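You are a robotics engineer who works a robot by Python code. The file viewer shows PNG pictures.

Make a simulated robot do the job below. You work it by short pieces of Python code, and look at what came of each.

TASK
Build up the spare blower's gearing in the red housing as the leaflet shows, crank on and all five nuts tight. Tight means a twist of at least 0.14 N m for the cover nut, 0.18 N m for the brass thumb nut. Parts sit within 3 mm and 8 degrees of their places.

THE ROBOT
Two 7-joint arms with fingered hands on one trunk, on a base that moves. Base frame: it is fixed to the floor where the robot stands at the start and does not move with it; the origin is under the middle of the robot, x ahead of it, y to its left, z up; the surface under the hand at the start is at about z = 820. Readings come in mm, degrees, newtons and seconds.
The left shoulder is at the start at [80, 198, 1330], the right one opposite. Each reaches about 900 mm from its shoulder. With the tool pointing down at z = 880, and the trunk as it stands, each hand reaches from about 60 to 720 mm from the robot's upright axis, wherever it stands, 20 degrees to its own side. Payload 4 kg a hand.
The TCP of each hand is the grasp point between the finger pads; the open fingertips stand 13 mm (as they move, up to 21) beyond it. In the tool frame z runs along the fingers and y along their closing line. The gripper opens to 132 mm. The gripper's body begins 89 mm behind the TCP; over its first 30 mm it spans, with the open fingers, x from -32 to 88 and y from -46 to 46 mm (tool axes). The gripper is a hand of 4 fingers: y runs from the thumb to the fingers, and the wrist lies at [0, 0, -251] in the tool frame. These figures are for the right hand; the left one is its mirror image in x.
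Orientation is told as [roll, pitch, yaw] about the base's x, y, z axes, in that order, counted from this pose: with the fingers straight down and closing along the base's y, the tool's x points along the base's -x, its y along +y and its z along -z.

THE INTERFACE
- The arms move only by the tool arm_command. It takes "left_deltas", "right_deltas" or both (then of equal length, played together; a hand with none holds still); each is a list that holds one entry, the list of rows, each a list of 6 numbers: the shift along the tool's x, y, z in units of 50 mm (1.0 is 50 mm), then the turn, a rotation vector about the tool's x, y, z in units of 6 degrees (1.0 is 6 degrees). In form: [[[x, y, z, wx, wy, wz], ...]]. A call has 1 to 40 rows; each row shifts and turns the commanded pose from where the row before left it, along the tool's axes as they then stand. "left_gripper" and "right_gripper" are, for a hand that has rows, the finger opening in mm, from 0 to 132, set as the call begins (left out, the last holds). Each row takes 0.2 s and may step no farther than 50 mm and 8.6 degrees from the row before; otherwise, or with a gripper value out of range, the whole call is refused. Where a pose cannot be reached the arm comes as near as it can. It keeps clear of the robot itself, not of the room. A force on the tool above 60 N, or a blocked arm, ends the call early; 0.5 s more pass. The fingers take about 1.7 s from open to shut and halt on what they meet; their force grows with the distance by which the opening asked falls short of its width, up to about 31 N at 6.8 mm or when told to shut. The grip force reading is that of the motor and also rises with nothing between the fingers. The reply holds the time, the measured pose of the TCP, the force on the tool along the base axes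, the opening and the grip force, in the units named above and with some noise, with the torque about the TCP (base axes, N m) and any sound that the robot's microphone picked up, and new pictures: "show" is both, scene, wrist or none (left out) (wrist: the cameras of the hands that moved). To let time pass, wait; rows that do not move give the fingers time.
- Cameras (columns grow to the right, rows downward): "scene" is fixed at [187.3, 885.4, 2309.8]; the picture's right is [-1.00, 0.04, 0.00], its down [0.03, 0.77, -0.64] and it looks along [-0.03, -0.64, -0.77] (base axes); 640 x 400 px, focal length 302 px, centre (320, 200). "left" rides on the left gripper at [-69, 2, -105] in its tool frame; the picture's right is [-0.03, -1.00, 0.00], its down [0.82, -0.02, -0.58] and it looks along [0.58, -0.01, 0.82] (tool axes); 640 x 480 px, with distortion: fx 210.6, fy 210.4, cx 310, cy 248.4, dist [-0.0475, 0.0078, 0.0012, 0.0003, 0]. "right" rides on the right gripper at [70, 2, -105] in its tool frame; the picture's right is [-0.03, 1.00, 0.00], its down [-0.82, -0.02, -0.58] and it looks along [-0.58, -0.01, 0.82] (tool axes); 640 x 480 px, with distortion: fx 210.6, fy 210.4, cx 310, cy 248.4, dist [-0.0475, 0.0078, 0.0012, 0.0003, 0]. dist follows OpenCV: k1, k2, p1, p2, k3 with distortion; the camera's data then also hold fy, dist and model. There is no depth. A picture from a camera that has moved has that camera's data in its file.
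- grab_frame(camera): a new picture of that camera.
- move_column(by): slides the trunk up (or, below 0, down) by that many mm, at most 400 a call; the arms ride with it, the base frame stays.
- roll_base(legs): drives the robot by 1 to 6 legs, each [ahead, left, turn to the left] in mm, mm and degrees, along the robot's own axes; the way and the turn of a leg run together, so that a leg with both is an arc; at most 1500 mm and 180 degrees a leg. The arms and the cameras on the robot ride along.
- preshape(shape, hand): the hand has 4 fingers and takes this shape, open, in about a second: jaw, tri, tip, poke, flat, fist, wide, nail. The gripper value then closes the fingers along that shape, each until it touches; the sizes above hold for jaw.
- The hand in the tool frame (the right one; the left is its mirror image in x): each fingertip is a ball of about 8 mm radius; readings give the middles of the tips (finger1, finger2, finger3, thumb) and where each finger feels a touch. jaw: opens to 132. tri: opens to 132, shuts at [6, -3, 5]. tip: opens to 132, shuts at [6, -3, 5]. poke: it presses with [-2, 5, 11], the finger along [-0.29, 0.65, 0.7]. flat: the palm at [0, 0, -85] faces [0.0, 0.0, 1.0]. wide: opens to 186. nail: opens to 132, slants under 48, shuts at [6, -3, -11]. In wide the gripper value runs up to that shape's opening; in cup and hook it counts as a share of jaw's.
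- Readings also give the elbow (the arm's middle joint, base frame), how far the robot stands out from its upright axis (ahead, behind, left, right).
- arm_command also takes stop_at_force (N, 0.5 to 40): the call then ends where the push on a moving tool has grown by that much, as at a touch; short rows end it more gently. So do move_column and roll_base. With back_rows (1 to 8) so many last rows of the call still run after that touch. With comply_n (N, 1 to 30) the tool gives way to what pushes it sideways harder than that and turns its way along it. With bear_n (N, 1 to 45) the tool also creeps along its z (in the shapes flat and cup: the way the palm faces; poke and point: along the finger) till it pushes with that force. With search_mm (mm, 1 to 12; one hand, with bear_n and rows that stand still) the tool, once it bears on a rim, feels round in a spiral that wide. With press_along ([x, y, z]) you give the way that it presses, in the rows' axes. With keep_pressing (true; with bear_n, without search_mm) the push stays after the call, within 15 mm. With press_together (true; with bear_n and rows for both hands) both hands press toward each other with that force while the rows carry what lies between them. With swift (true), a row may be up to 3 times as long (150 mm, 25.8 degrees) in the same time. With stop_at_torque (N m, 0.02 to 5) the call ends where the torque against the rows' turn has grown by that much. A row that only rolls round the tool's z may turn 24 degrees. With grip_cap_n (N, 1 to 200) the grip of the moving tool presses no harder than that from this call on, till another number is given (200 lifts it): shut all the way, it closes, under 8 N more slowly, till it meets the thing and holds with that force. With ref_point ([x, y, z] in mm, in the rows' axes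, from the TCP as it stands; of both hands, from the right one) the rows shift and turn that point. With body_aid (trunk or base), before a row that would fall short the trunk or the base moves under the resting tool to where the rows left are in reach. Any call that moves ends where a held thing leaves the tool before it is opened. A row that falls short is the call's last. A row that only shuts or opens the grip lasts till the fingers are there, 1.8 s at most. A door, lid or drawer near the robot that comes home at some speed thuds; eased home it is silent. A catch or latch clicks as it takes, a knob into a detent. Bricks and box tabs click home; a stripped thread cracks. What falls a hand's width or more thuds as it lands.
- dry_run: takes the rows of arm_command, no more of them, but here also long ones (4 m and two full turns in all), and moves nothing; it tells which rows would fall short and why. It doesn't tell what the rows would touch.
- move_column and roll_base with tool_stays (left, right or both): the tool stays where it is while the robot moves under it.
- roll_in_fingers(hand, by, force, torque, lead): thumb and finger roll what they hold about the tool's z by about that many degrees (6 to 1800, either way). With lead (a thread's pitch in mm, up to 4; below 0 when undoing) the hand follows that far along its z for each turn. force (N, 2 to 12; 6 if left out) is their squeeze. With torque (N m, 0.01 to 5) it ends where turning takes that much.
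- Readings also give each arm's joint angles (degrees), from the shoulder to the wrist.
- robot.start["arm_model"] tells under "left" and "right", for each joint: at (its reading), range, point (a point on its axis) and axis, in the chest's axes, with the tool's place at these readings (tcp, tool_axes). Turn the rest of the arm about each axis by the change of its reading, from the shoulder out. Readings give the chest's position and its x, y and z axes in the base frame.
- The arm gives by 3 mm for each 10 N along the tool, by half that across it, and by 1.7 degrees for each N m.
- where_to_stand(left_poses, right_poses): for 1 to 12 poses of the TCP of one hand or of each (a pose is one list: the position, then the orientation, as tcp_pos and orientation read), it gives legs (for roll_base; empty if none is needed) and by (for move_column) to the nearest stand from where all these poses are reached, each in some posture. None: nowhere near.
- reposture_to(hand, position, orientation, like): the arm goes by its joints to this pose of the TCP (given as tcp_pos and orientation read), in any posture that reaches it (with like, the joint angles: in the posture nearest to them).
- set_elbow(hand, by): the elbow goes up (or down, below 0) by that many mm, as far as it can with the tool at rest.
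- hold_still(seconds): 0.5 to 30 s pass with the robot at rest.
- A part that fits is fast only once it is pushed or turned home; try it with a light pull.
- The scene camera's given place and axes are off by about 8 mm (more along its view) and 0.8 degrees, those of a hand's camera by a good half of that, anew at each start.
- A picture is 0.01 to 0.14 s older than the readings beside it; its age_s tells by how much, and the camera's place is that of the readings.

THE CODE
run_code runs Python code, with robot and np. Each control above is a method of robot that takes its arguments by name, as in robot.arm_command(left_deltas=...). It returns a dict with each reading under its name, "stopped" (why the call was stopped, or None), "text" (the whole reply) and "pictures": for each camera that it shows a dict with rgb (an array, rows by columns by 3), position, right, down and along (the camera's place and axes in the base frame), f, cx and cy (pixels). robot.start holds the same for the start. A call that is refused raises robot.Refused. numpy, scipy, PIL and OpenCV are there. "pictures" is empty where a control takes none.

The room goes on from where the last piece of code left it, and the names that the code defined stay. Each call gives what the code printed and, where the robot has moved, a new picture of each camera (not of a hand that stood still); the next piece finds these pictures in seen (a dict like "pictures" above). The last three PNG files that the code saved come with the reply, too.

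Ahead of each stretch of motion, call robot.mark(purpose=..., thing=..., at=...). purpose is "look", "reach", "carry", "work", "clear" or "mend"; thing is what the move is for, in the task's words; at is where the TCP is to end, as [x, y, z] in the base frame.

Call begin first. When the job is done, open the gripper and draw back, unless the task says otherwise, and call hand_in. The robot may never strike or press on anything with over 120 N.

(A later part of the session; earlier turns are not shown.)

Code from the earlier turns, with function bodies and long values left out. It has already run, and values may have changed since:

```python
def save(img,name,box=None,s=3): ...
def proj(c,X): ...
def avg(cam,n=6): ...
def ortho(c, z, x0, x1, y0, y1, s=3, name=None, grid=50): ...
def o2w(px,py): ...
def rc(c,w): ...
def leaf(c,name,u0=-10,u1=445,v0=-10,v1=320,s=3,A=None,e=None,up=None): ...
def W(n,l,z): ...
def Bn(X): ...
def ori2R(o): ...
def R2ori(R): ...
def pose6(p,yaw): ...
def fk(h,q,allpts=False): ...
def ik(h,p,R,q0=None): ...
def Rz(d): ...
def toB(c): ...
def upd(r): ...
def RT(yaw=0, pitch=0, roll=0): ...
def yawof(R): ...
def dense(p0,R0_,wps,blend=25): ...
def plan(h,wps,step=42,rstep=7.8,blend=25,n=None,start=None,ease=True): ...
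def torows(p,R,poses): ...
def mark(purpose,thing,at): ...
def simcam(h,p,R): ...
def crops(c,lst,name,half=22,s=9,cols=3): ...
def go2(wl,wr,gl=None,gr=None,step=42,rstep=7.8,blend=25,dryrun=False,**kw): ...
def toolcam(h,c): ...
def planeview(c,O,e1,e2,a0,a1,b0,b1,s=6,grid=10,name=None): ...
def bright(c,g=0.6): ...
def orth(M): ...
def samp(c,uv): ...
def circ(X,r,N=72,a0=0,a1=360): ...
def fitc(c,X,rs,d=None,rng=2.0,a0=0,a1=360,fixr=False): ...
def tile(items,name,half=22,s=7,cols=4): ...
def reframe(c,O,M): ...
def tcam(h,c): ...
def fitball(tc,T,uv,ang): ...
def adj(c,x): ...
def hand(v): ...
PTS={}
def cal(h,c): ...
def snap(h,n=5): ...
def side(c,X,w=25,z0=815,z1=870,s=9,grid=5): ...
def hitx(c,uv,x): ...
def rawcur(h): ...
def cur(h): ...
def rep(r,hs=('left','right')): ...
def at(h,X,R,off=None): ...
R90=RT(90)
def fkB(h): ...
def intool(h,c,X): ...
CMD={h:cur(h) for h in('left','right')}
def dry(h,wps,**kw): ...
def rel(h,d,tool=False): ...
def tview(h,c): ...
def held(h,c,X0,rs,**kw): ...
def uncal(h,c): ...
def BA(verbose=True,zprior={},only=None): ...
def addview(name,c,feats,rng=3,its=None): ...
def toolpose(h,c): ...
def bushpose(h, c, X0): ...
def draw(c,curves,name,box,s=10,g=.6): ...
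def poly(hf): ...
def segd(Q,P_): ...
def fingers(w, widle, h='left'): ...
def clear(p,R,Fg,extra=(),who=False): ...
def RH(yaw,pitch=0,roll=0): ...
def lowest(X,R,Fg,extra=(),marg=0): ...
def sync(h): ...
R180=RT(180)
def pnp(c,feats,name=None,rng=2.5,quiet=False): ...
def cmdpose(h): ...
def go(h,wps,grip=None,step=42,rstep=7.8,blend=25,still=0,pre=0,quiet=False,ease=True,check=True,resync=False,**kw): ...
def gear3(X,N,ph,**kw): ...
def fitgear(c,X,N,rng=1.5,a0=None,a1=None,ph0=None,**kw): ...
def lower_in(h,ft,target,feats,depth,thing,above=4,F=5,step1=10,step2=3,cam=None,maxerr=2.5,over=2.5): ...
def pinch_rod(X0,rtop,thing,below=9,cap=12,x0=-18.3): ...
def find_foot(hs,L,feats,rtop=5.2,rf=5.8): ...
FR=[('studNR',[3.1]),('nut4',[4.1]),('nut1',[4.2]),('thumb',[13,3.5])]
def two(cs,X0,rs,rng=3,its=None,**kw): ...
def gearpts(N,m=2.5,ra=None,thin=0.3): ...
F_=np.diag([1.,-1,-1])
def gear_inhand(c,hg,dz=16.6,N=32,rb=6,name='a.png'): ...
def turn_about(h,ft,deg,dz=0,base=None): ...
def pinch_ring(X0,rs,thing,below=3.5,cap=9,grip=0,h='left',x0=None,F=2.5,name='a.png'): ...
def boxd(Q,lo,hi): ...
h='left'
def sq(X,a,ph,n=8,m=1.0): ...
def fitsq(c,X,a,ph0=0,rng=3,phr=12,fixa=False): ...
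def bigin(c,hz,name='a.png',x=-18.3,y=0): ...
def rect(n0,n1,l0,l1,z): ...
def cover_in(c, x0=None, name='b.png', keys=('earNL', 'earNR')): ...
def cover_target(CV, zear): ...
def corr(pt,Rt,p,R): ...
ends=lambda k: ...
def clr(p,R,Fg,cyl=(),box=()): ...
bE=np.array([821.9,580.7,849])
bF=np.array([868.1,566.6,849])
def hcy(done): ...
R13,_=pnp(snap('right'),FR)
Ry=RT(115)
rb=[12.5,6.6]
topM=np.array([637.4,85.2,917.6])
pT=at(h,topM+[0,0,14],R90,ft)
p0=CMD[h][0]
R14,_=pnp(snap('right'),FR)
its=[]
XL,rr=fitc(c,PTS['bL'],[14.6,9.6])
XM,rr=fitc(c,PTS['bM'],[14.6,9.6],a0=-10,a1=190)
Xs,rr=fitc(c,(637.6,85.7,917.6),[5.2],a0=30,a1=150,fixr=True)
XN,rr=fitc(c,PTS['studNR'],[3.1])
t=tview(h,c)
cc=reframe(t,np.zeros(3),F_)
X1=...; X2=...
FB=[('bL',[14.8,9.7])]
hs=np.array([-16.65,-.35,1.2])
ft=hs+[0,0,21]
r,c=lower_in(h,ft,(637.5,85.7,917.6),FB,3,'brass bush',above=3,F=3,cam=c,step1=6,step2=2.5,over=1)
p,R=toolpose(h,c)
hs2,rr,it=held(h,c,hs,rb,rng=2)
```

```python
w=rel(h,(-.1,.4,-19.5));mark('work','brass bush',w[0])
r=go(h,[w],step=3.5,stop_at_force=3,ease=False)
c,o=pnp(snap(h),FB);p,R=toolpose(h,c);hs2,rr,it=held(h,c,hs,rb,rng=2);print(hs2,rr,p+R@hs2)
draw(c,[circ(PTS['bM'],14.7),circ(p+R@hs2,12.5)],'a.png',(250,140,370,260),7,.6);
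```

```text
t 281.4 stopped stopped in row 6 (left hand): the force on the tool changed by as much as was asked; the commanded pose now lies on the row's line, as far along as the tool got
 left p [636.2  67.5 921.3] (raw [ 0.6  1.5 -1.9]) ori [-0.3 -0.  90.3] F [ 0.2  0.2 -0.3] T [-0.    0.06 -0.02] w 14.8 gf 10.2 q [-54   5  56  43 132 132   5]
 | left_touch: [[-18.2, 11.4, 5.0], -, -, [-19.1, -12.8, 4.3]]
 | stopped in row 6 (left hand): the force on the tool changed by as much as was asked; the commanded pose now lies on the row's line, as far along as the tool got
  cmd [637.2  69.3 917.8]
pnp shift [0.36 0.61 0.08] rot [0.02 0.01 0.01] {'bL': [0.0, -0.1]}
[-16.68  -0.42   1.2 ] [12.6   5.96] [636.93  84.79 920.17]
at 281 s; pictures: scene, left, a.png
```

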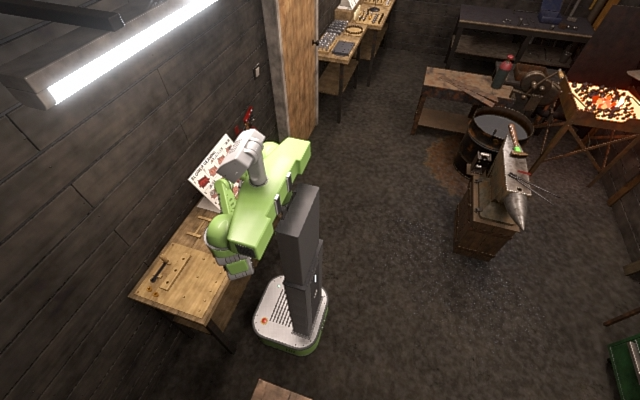

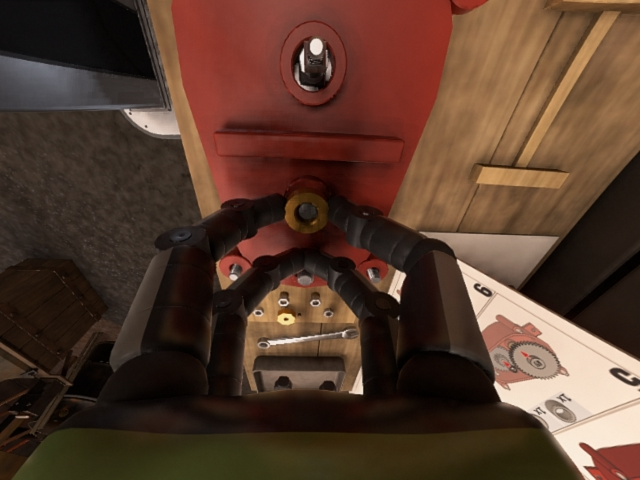

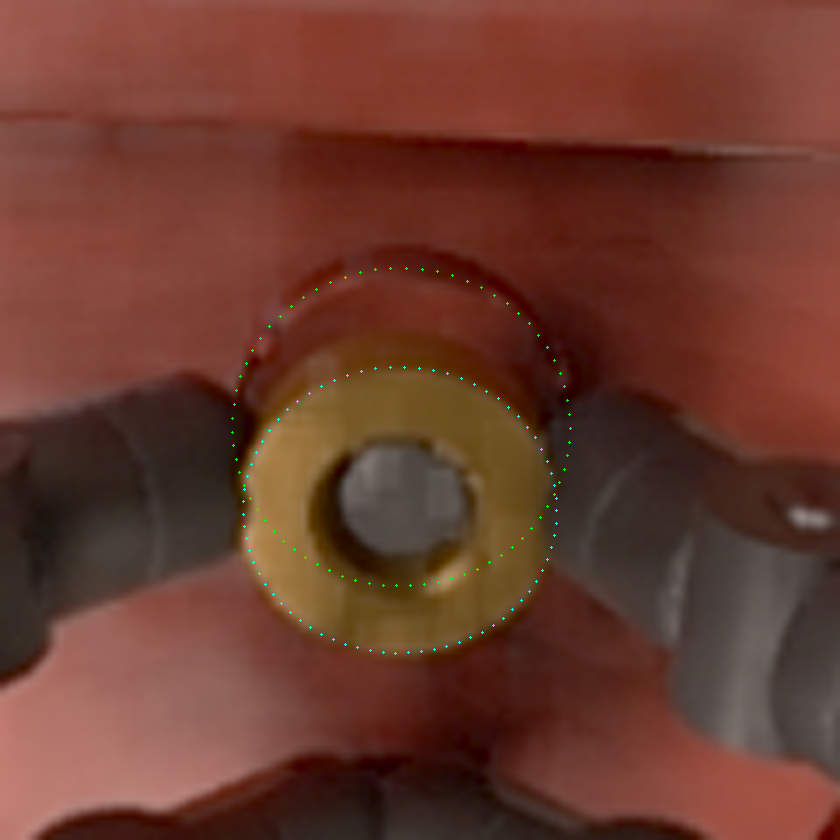

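```python
p0=CMD[h][0];p1=np.array([642,70,964.])
mark('clear','brass bush',p1)
r=go(h,[(p0+[0,0,22],R90,10),(p1,R90)],grip=33,pre=2)
c=snap(h);L48,_=pnp(c,FB+[('studNR',[3.1]),('studFR',[3.1])]);R15,_=pnp(snap('right'),FR)
its=[];print(two([L48,R15],(637.2,85.7,915),[12.5],its=its));tile(its,'a.png',half=22,s=7,cols=2)
save(bright(R15,.8)['rgb'],'c.png',(440,60,640,280),5)
Ry=RT(228);pH=at(h,bF+[0,0,20],Ry)
wps=[(np.array([715,130,975]),RT(108),40),(np.array([790,450,965]),RT(200),60),(pH+[-15,-10,45],RT(225),20),(pH,Ry)]
dry(h,wps)
```

```text
t 283.7 stopped None
 left p [641.1  71.7 964.1] (raw [ 1.2  0.9 -0.1]) ori [ 0.2  0.  90.2] F [0.9 0.5 1.3] T [-0.    0.01 -0.01] w 34.1 gf 0.0 q [-52   6  64  40 126 140  -1]
  cmd [642.  70. 964.]
pnp shift [0.57 0.18 0.34] rot [-0.    0.11 -0.05] {'bL': [-0.4, -0.0], 'studNR': [0.2, -0.2], 'studFR': [0.5, 0.2]}
pnp shift [ 1.03 -0.93 -0.22] rot [-0.06 -0.03 -0.03] {'studNR': [-0.0, -0.0], 'nut4': [0.1, 0.0], 'nut1': [-0.1, 0.1], 'thumb': [-0.0, -0.0]}
(array([636.95,  85.9 , 915.37]), [array([0., 0.]), array([-0., -0.])])
21 rows: every row is in reach
at 284 s; pictures: scene, left, a.png, c.png
```

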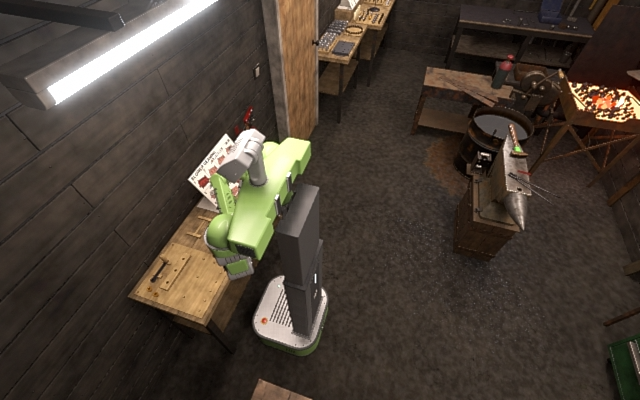

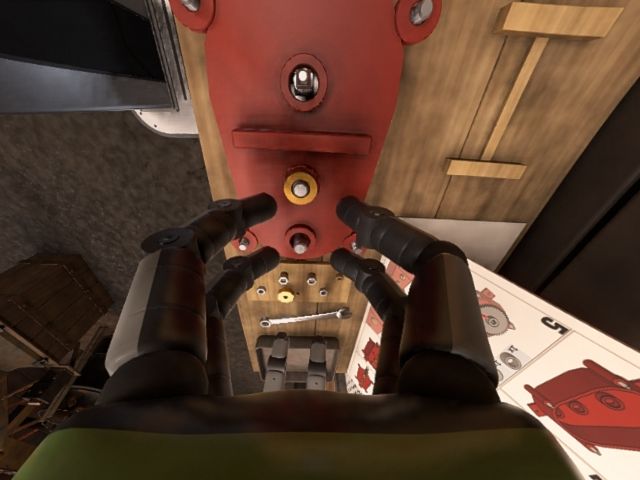

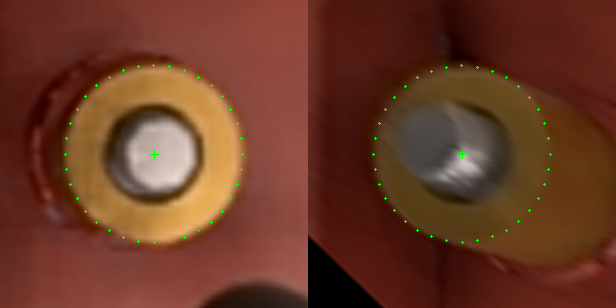

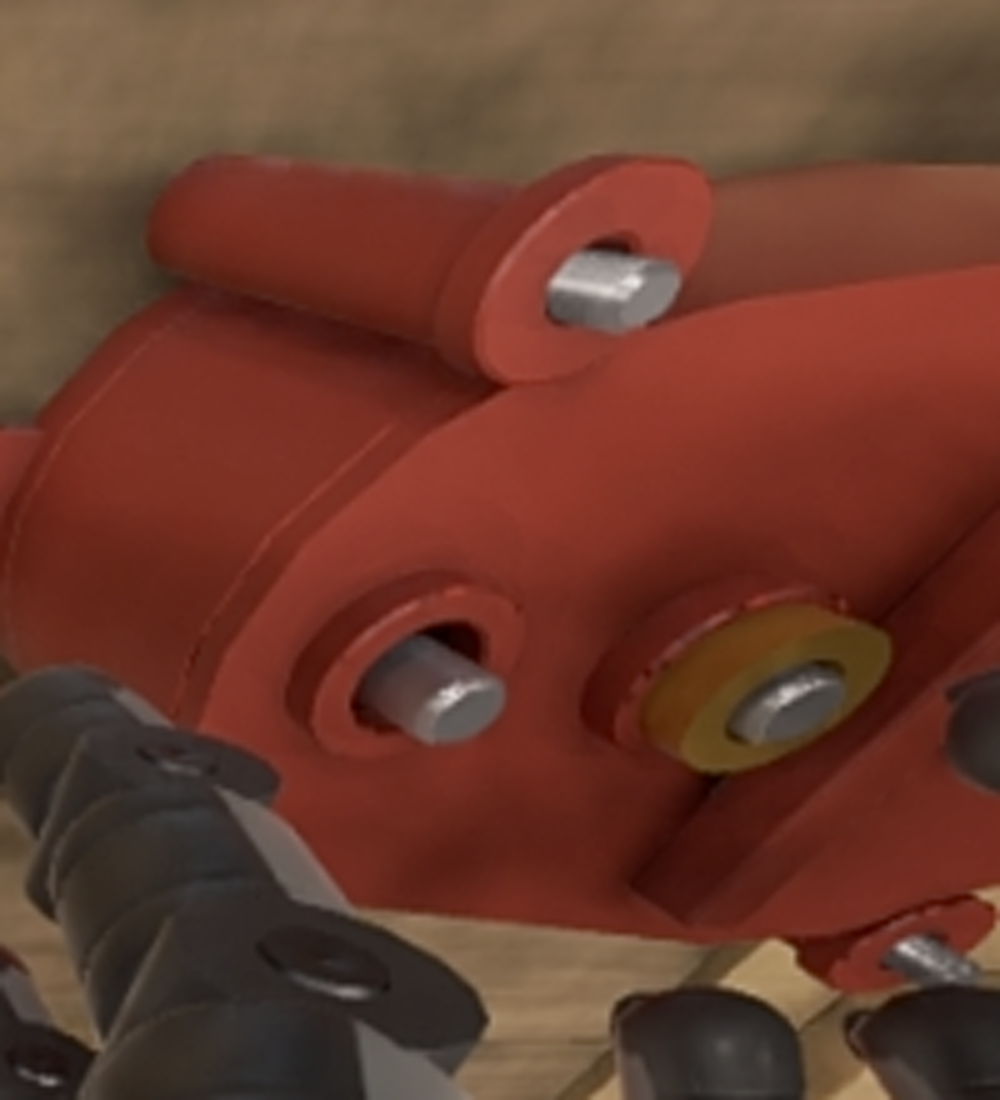

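```python
mark('reach','brass bush',pH)
r=go(h,wps,grip=39,still=1)
c=snap(h);L49=c;X,rr=fitc(c,bF,rb,rng=3);print(X,rr,intool(h,c,X))
XE,rr=fitc(c,bE,rb,rng=3);print(XE,rr)
pG=at(h,X-[0,0,4],Ry);Fg=fingers(27.5,27.5);Q=pG+Fg[[0,24,48,72],:3]@Ry.T
u=proj(c,X)[0].astype(int);draw(c,[circ(X,12.5),circ(XE,12.5),circ((881,521,849),12),np.vstack([circ(q*[1,1,0]+[0,0,847],8.3,24) for q in Q])],'a.png',(u[0]-110,u[1]-100,u[0]+110,u[1]+90),4,.7);
dry(h,[(pG,Ry)],step=5)
```

```text
t 288.6 stopped None
 left p [880.1 581.4 873.2] (raw [ 0.1 -0.1 -0.1]) ori [   0.1    0.1 -131.9] F [-0.6 -0.1  0.4] T [ 0.03 -0.04 -0.02] w 40.1 gf 0.0 q [ 13  31  20  44 140 118  85]
  cmd [880.2 580.1 874. ]
[868.38 565.55 849.  ] [12.79  6.31] [-19.69   1.88  24.17]
[821.18 579.83 849.  ] [12.48  6.12]
6 rows: every row is in reach
at 289 s; pictures: scene, left, a.png
```

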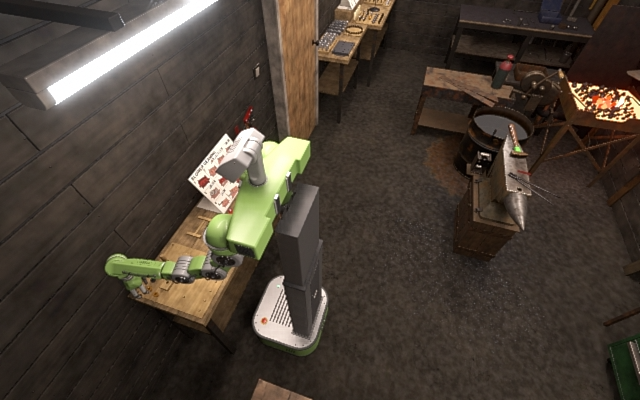

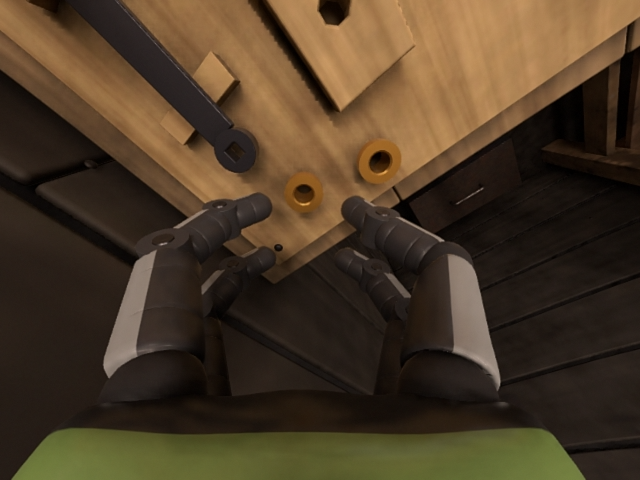

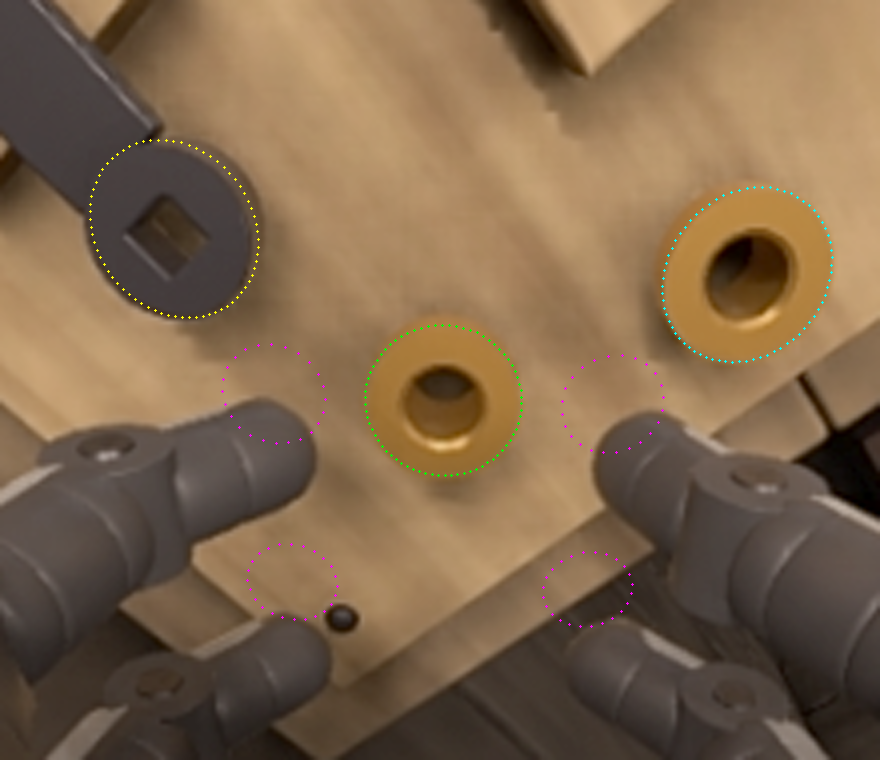

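```python
bE=XE*[1,1,1]
hs=pinch_ring(X,rb,'brass bush',below=4,cap=10)
topI=np.array([637.7,151.8,938.6]);Rl=RT(236);ft=hs+[0,0,21]
pT=at(h,topI+[0,0,8],Rl,ft);print(pT)
p0=CMD[h][0]
wps=[(p0+[0,0,45],Ry,15),(np.array([800,480,965]),RT(230),50),(pT+[30,50,8],Rl,25),(pT,Rl)]
dry(h,wps)
```

```text
[868.38 565.55 849.  ] [12.8   6.31] [-19.68   1.88  24.17]
t 290.3 stopped None
 left p [879.9 580.  850.7] (raw [ 0.   0.4 -0.8]) ori [  -0.1    0.1 -132. ] F [-0.5 -0.2  0.1] T [-0.02 -0.02 -0.02] w 40.1 gf 0.1 q [ 13  33  17  43 143 112  88]
  cmd [880.6 577.6 850.8]
before closing [-18.6   -0.11   1.  ] [12.9   6.25]
t 292.3 stopped None
 left p [880.3 580.3 850.4] (raw [ 0.   0.4 -0.8]) ori [  -0.1    0.1 -132. ] F [ 0.3  0.5 -0.1] T [-0.04 -0.04  0.03] w 15.5 gf 10.0 q [ 13  33  16  43 143 112  88]
 | left_mean force: [-0.11, -0.03, -0.17]
 | left_touch: [[-18.0, 11.4, 5.5], -, -, [-17.6, -14.6, 5.1]]
 | right_mean force: [-0.07, -0.22, 0.04]
  cmd [880.6 577.6 850.8]
[[-18.4, 15.8, 5.2], [17.7, 6.0, 5.0], [17.9, -4.5, 3.5], [-18.1, -19.1, 5.2]]
[-18.78  -1.44   1.  ] [12.62  6.29]
[649.4  166.56 968.6 ]
14 rows: every row is in reach
at 292 s; pictures: scene, left, a.png
```

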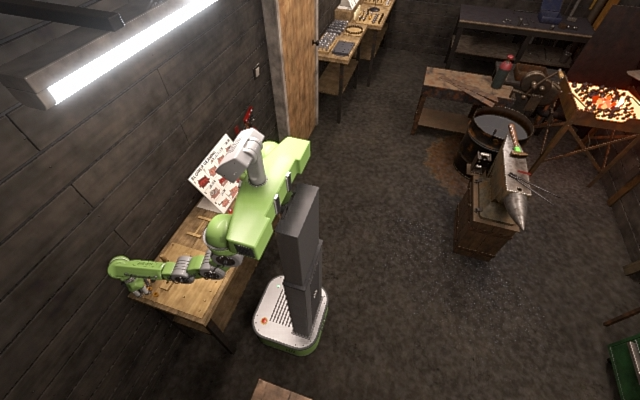

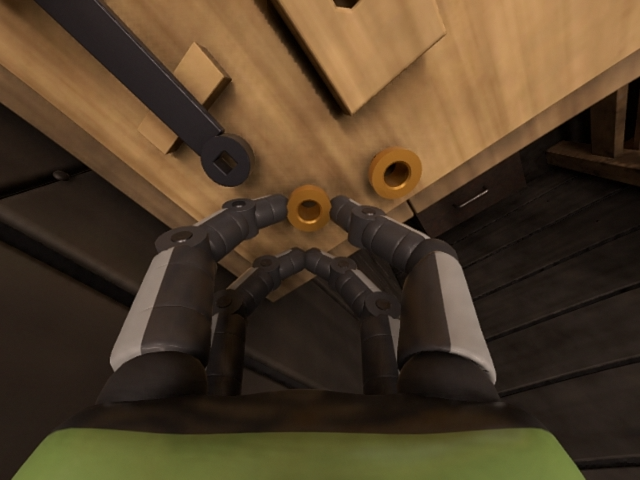

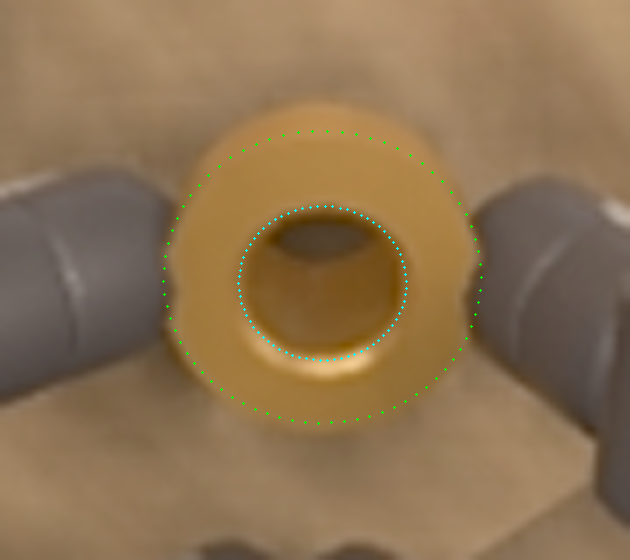

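```python
L50=snap(h)
mark('carry','brass bush',pT)
r=go(h,wps,still=1)
c=snap(h);L51=c
def bush_in(c,x0,name='a.png'):
    cc=reframe(tview(h,c),np.zeros(3),F_);z=x0[2]
    X1,r1=fitc(cc,F_@x0,[12.5],rng=2);X2,r2=fitc(cc,X1-[0,0,21],[6.3],a0=-45,a1=45,fixr=True,rng=2);print('head',F_@X1,r1,'foot',F_@X2)
    if name: draw(cc,[circ(X1,12.5),circ(X2,6.3)],name,(260,150,355,245),9,.6)
    return F_@X1,F_@X2
hs,ft2=bush_in(c,hs)
PTS['tM']=np.array([637.0,85.9,915.3])
F236=[('studNR',[3.1]),('studNL',[3.1]),('studFR',[3.1]),('tM',[12.5])]
cp,o=pnp(c,F236,'b.png');p,R=toolpose(h,cp);print(p+R@hs,p+R@ft2)
```

```text
t 295.7 stopped None
 left p [650.  167.7 970.2] (raw [-0.7 -1.9 -0.2]) ori [  -0.1   -0.1 -123.8] F [-0.7 -0.7 -0.3] T [-0.01 -0.03  0.01] w 15.3 gf 9.8 q [-44  -7  61  65 105 165 115]
 | left_touch: [[-18.3, 10.5, 4.7], -, -, [-17.5, -13.5, 4.7]]
  cmd [649.4 166.6 968.6]
head [-18.33  -1.54   1.  ] [12.49] foot [-17.72  -1.54  22.  ]
pnp shift [-0.98 -1.1   0.35] rot [ 0.07  0.01 -0.08] {'studNL': [-0.1, -0.2], 'studFR': [-0.3, 0.3], 'tM': [0.5, -0.3]}
[637.51 152.13 969.5 ] [637.8 152.6 948.5]
at 296 s; pictures: scene, left, a.png, b.png
```

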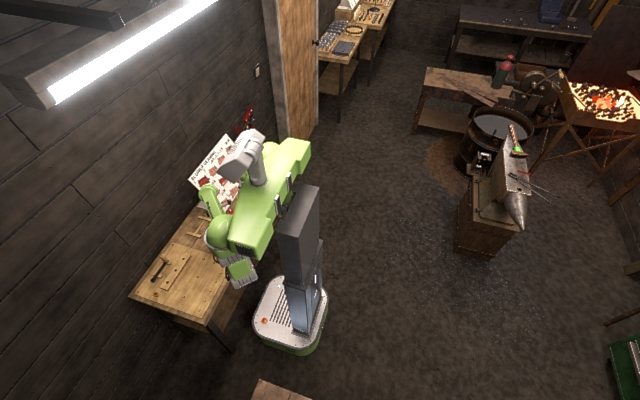

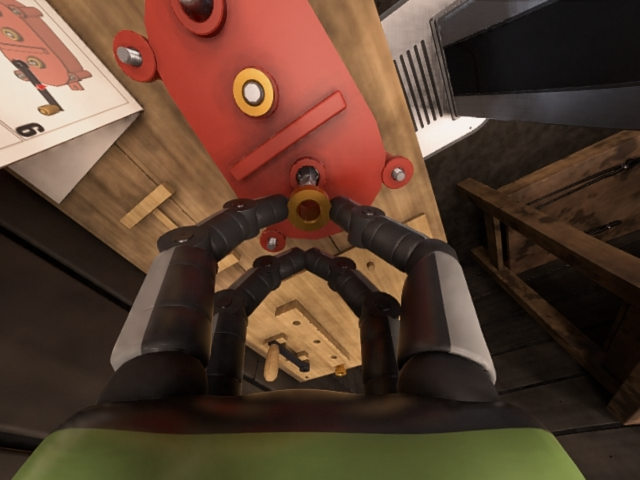

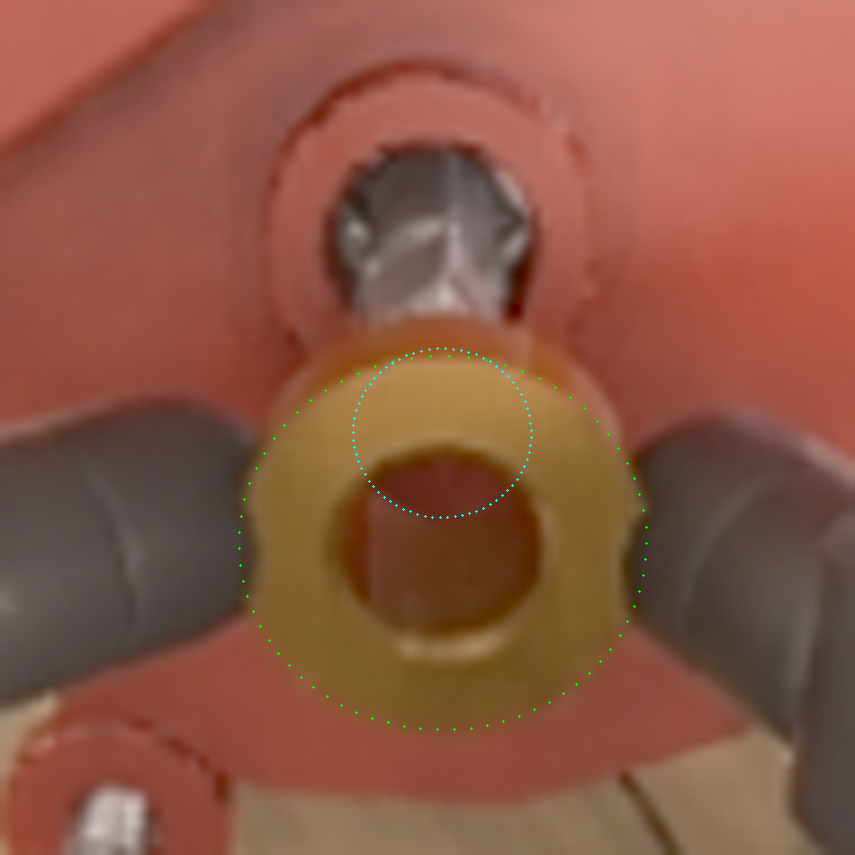

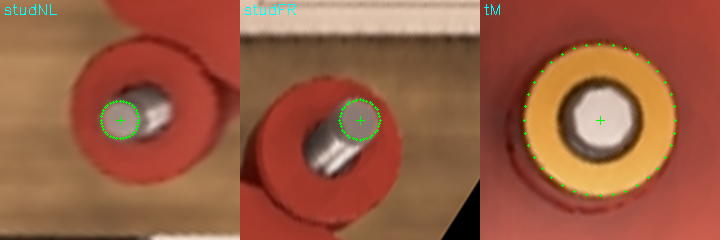

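```python
ft=(ft2+hs+[0,0,21])/2;F236=[('studNL',[3.1]),('studFR',[3.1]),('studFL',[3.1]),('tM',[12.5])]
r,c=lower_in(h,ft,(637.7,151.5,928),F236,4,'brass bush',above=3,F=3,cam=cp,step1=7,step2=2.5,over=1)
hs,ft2=bush_in(c,hs)
```

```text
t 296.9 stopped None
 left p [648.4 167.  951.9] (raw [ 0.2 -1.3 -0.2]) ori [  -0.1   -0.2 -123.9] F [-0.4  0.7  0.2] T [ 0.01 -0.01  0.02] w 15.3 gf 10.1 q [-44  -8  59  64 114 155 124]
 | left_touch: [[-17.7, 11.2, 4.7], -, -, [-17.3, -13.5, 5.7]]
  cmd [649.5 165.7 951.1]
pnp shift [ 0.37 -0.77  0.79] rot [-0.02 -0.03 -0.19] {'studNL': [-0.3, -0.4], 'studFR': [-0.1, 0.2], 'studFL': [0.0, 2.9], 'tM': [0.3, -0.5]}
foot [637.58 152.03 930.78] err [ 0.12 -0.53 -2.78]
t 298.2 stopped None
 left p [649.2 166.  944. ] (raw [ 1.1 -1.   0.3]) ori [  -0.1   -0.3 -123.7] F [ 0.4  0.1 -0.5] T [ 0.02 -0.   -0.01] w 15.3 gf 10.0 q [-44  -7  56  66 115 154 125]
 | left_touch: [[-18.1, 10.9, 5.3], -, -, [-17.9, -13.7, 4.8]]
  cmd [649.6 165.2 943.3]
pnp shift [ 0.6  -0.28  0.3 ] rot [ 0.03 -0.05 -0.  ] {'studNL': [0.2, 0.1], 'studFR': [-0.3, 0.4], 'studFL': [-1.2, -0.6], 'tM': [0.9, -0.2]}
foot now [638.52 151.44 922.34] depth 5.7
head [-18.21  -1.52   1.  ] [12.6] foot [-18.63  -2.68  22.  ]
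at 298 s; pictures: scene, left, a.png
```

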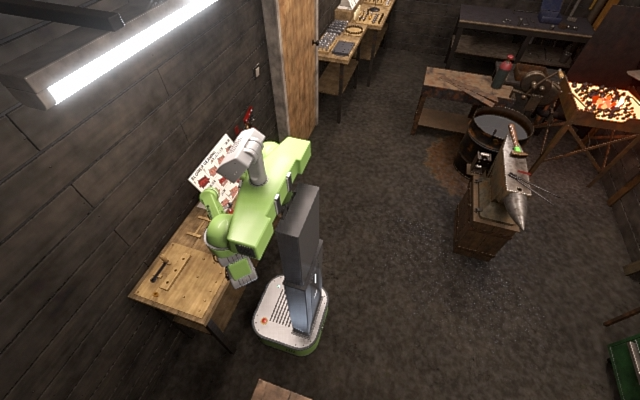

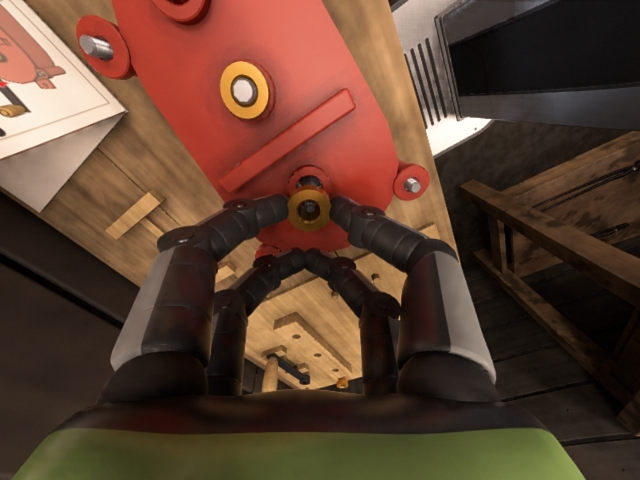

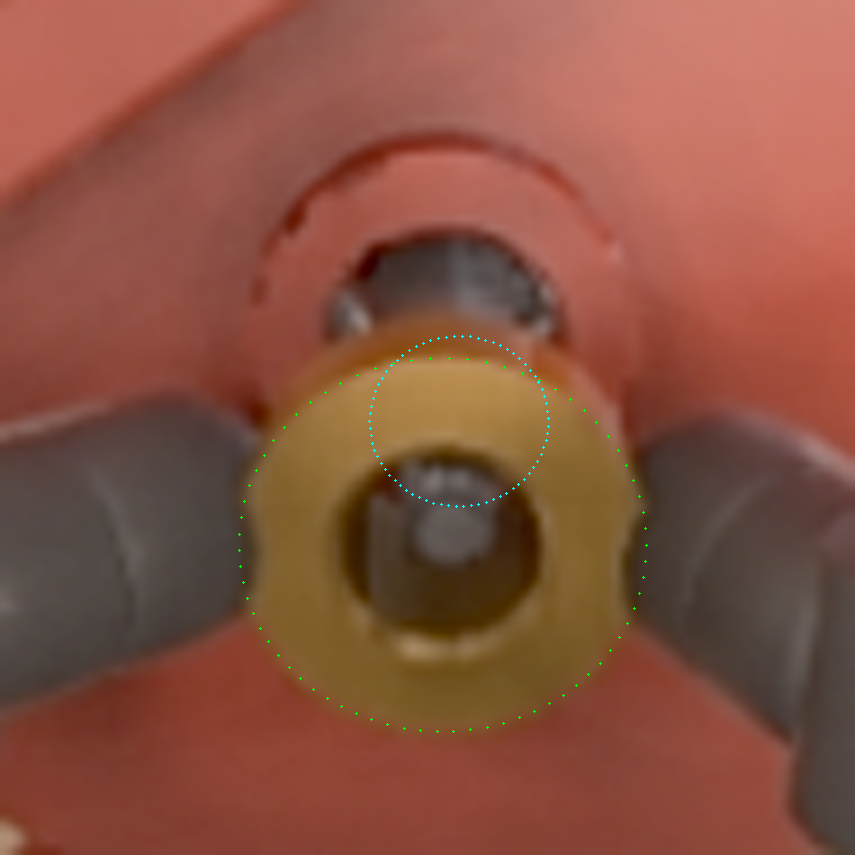

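```python
F236=[('studNL',[3.1]),('studFR',[3.1]),('tM',[12.5])]
w=rel(h,(-.7,-.2,-27));mark('work','brass bush',w[0])
r=go(h,[rel(h,(-.7,-.2,-5)),w],step=3.5,blend=.5,stop_at_force=3,ease=False)
c,o=pnp(snap(h),F236);p,R=toolpose(h,c);hs2,rr,it=held(h,c,hs,[12.5],rng=2);print(hs2,rr,p+R@hs2)
draw(c,[circ(PTS['bL'],14.7),circ(p+R@hs2,12.5)],'a.png',(250,140,370,260),7,.6);
```

```text
t 300.5 stopped stopped in row 8 (left hand): the force on the tool changed by as much as was asked; the commanded pose now lies on the row's line, as far along as the tool got
 left p [649.  165.7 919.2] (raw [-1.3 -0.7 -1.1]) ori [  -0.1   -0.2 -123.9] F [-0.   0.7 -0.3] T [-0.01  0.01 -0.01] w 15.2 gf 9.7 q [-44  -5  49  69 120 149 129]
 | left_touch: [[-18.1, 11.2, 5.4], -, -, [-18.5, -14.3, 5.3]]
 | stopped in row 8 (left hand): the force on the tool changed by as much as was asked; the commanded pose now lies on the row's line, as far along as the tool got
  cmd [648.9 165.  916.3]
pnp shift [-0.14 -0.62  0.7 ] rot [ 0.05 -0.05 -0.15] {'studNL': [-0.1, -0.3], 'studFR': [-0.3, 0.2], 'tM': [0.7, -0.1]}
[-18.27  -1.52   1.  ] [12.74] [637.52 150.6  918.91]
at 301 s; pictures: scene, left, a.png
```

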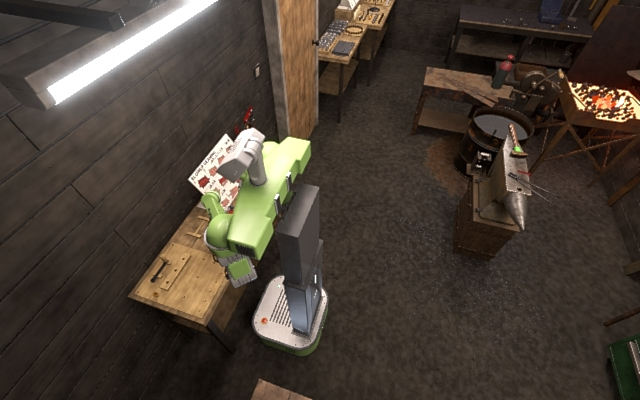

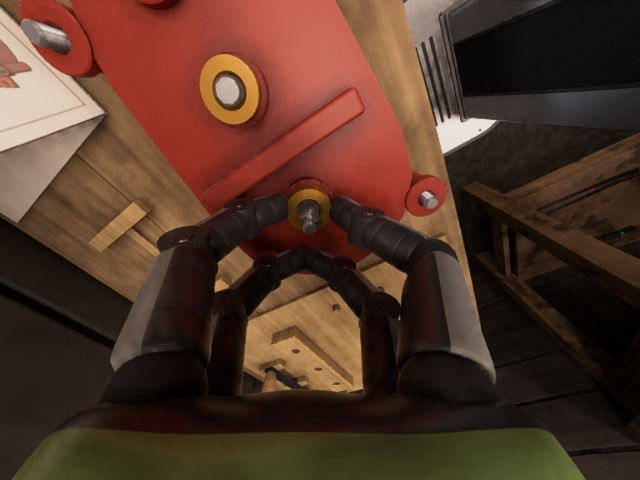

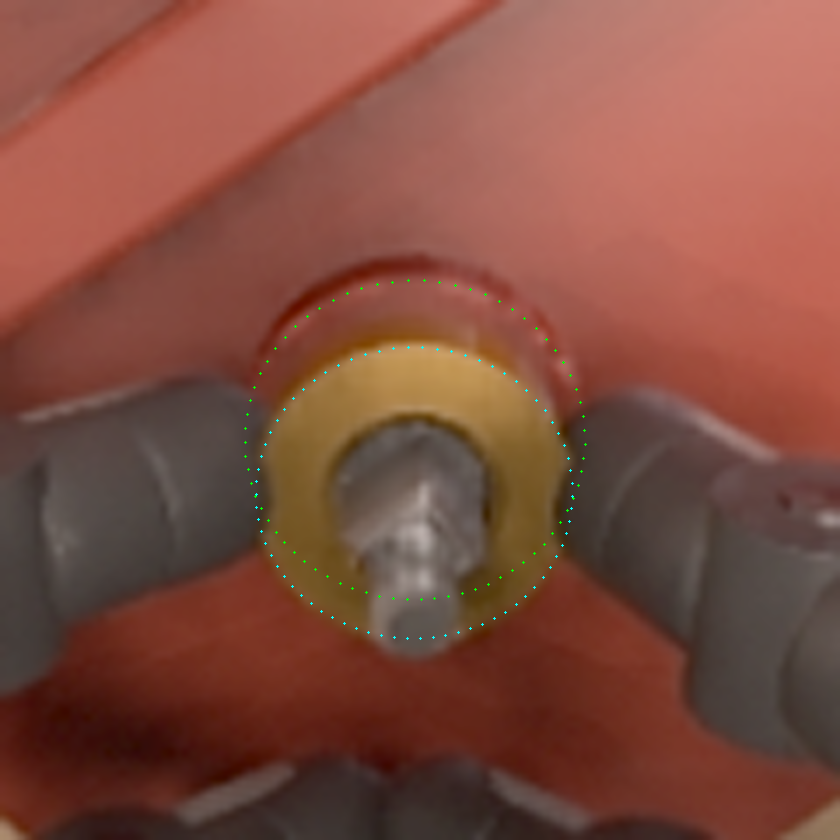

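```python
p0=CMD[h][0];p1=np.array([655,175,962.])
mark('clear','brass bush',p1)
r=go(h,[(p0+[0,0,35],Rl,8),(p1,Rl)],grip=32,pre=2)
c=snap(h);L52,_=pnp(c,F236);R16,_=pnp(snap('right'),FR)
X,rr=fitc(L52,(637.7,151.2,915.3),[12.5]);print(X,rr)
u=proj(L52,X)[0].astype(int);draw(L52,[circ(X,12.5),circ(PTS['bL'],14.7)],'a.png',(u[0]-45,u[1]-45,u[0]+45,u[1]+45),8,.7)
Ry=RT(215);pH=at(h,bE+[0,0,20],Ry)
wps=[(np.array([770,450,955]),RT(222),60),(pH+[-12,-20,40],Ry,20),(pH,Ry)]
dry(h,wps)
```

```text
t 303.1 stopped None
 left p [654.3 176.1 962.8] (raw [ 0.6 -1.7 -0.6]) ori [  -0.     0.1 -124.3] F [0.9 0.1 0. ] T [ 0.02 -0.02 -0.02] w 32.8 gf 0.1 q [-42 -10  64  62 113 156 121]
  cmd [655. 175. 962.]
pnp shift [ 0.5  -0.56  0.12] rot [ 0.02  0.   -0.2 ] {'studNL': [-0.1, -0.2], 'studFR': [-0.3, 0.4], 'tM': [0.4, -0.3]}
pnp shift [-0.37 -0.71 -0.75] rot [ 0.02 -0.04 -0.03] {'studNR': [-0.1, -0.0], 'nut4': [0.1, 0.0], 'nut1': [-0.1, 0.0], 'thumb': [0.0, -0.1]}
[637.82 151.61 915.3 ] [12.6]
13 rows: every row is in reach
at 303 s; pictures: scene, left, a.png
```

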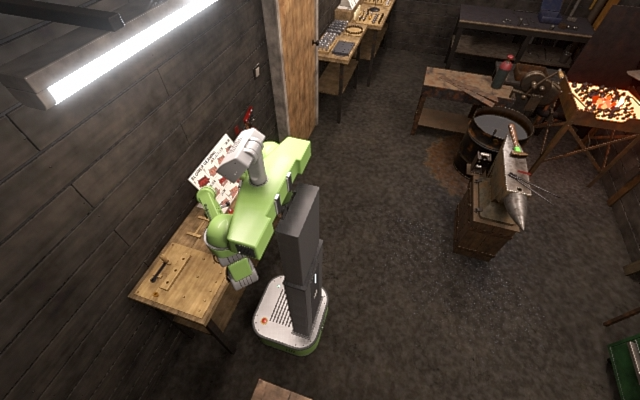

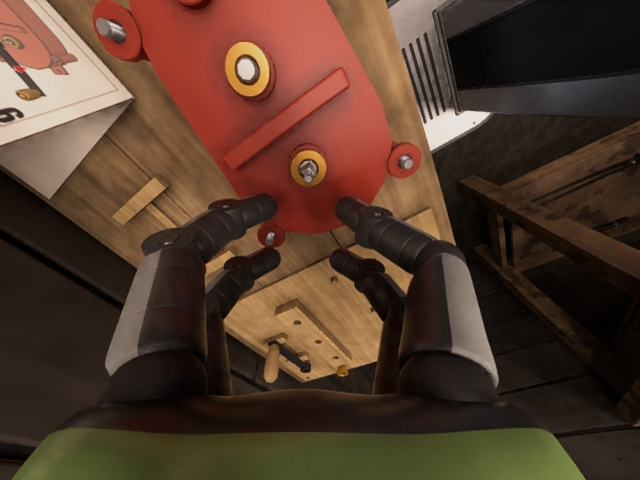

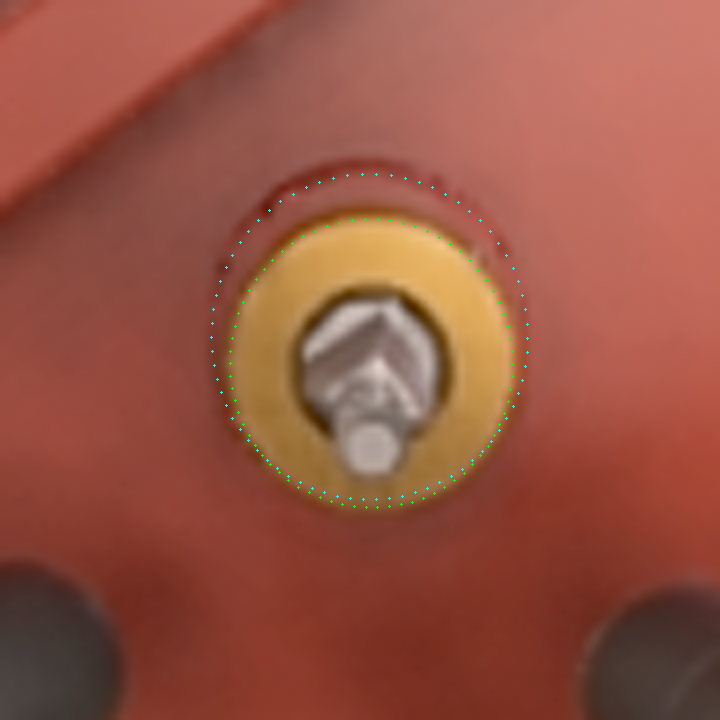

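```python
mark('reach','brass bush',pH)
r=go(h,wps,grip=40,still=1)
L53=snap(h)
hs=pinch_ring(bE,rb,'brass bush',below=4,cap=10)
```

```text
t 306.4 stopped None
 left p [839.9 590.7 876.3] (raw [-2.1 -0.2 -1.3]) ori [   0.2   -0.  -144.8] F [-0.6  0.1  0.7] T [ 0.02 -0.   -0.01] w 40.7 gf 0.0 q [ 15  15  41  42 139 121  68]
  cmd [836.  590.2 874. ]
[822.46 579.71 849.  ] [12.55  6.23] [-20.57  -1.13  27.27]
t 308.3 stopped None
 left p [836.  590.6 849.4] (raw [-0.9  0.1 -1.1]) ori [   0.2   -0.  -144.9] F [ 0.1 -0.1  0.4] T [-0.01 -0.04 -0.02] w 40.7 gf 0.1 q [ 15  16  37  42 142 116  71]
  cmd [833.3 589.7 847.7]
before closing [-18.47   0.33   1.  ] [12.71  6.23]
t 310.6 stopped None
 left p [836.1 590.6 849.3] (raw [-0.8  0.2 -1. ]) ori [   0.2    0.  -144.9] F [ 0.3  0.2 -0.2] T [-0.   -0.02 -0.03] w 15.6 gf 9.9 q [ 15  16  37  42 142 116  71]
 | left_mean force: [0.16, -0.07, 0.05]
 | left_touch: [[-19.3, 11.6, 3.5], -, -, [-18.0, -13.4, 3.3]]
 | right_mean force: [0.09, -0.03, 0.04]
  cmd [833.3 589.7 847.7]
[[-18.2, 17.2, 3.8], [17.7, 5.9, 4.1], [18.3, -5.0, 3.4], [-18.3, -19.1, 5.3]]
[-18.12  -0.8    1.  ] [12.54  6.28]
at 311 s; pictures: scene, left, a.png
```

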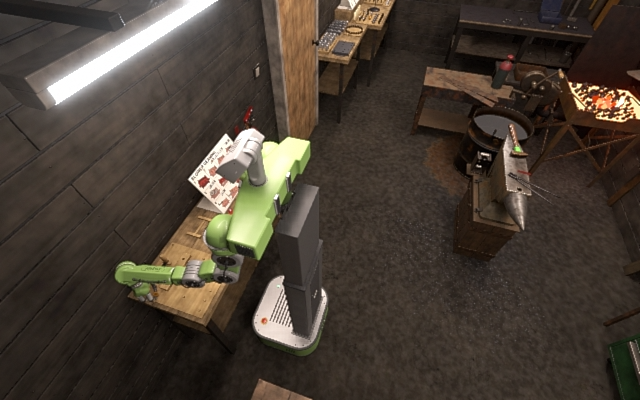

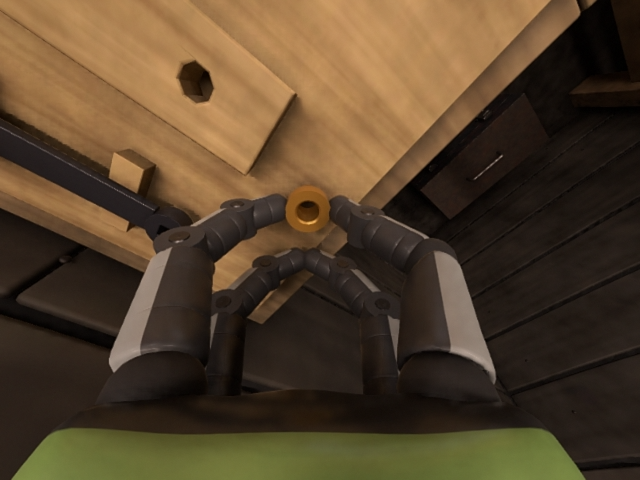

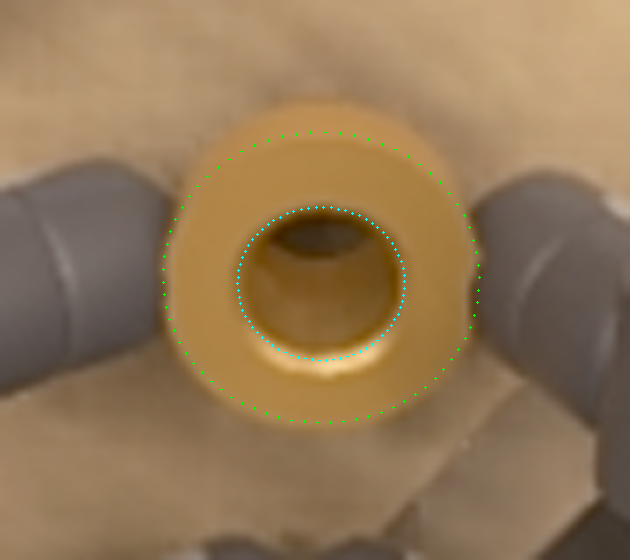

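```python
topR=np.array([637.0,33.1,917.9]);ft=hs+[0,0,21]
pT=at(h,topR+[0,0,13],R180,ft);print(pT)
p0=CMD[h][0]
wps=[(p0+[0,0,45],Ry,15),(np.array([785,480,960]),RT(210),50),(np.array([715,150,975]),RT(186),40),(pT+[8,14,12],R180,12),(pT,R180)]
dry(h,wps)
mark('carry','brass bush',pT)
r=go(h,wps,still=1)
c=snap(h);L54=c
hs,ft2=bush_in(c,hs)
cp,o=pnp(c,[('studNR',[3.1]),('studNL',[3.1]),('nut1',[4.2]),('thumb',[13,3.5])],'b.png');p,R=toolpose(h,cp);print(p+R@hs,p+R@ft2)
XM,rr=fitc(cp,PTS['bR'],[14.6,9.6],a0=80,a1=280);print(XM,rr)
u=proj(cp,XM)[0].astype(int);draw(cp,[circ(XM,9.6),circ(topR,5),circ(topR-[0,0,11.7],6)],'c.png',(u[0]-40,u[1]-35,u[0]+40,u[1]+45),9,.7);
```

```text
[655.12  32.3  952.9 ]
17 rows: every row is in reach
t 314.6 stopped None
 left p [655.4  32.1 954.2] (raw [-0.   1.3  0.1]) ori [  -0.1    0.2 -179.9] F [ 0.8  0.7 -0.1] T [-0.01  0.02  0.02] w 14.6 gf 9.9 q [-54  22  37  51 123 143  88]
 | left_touch: [[-18.5, 12.6, 4.9], -, -, [-17.9, -13.0, 4.5]]
  cmd [655.1  32.3 952.9]
head [-17.66  -0.78   1.  ] [12.54] foot [-21.61   0.06  22.  ]
pnp shift [0.32 1.17 0.46] rot [-0.01 -0.02  0.04] {'studNR': [0.2, -0.0], 'studNL': [0.0, 0.1], 'nut1': [-0.0, 0.1], 'thumb': [-0.1, -0.1]}
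[638.08  34.   953.6 ] [634.23  33.21 932.58]
[636.55  33.17 906.2 ] [14.37  9.27]
at 315 s; pictures: scene, left, a.png, b.png, c.png
```

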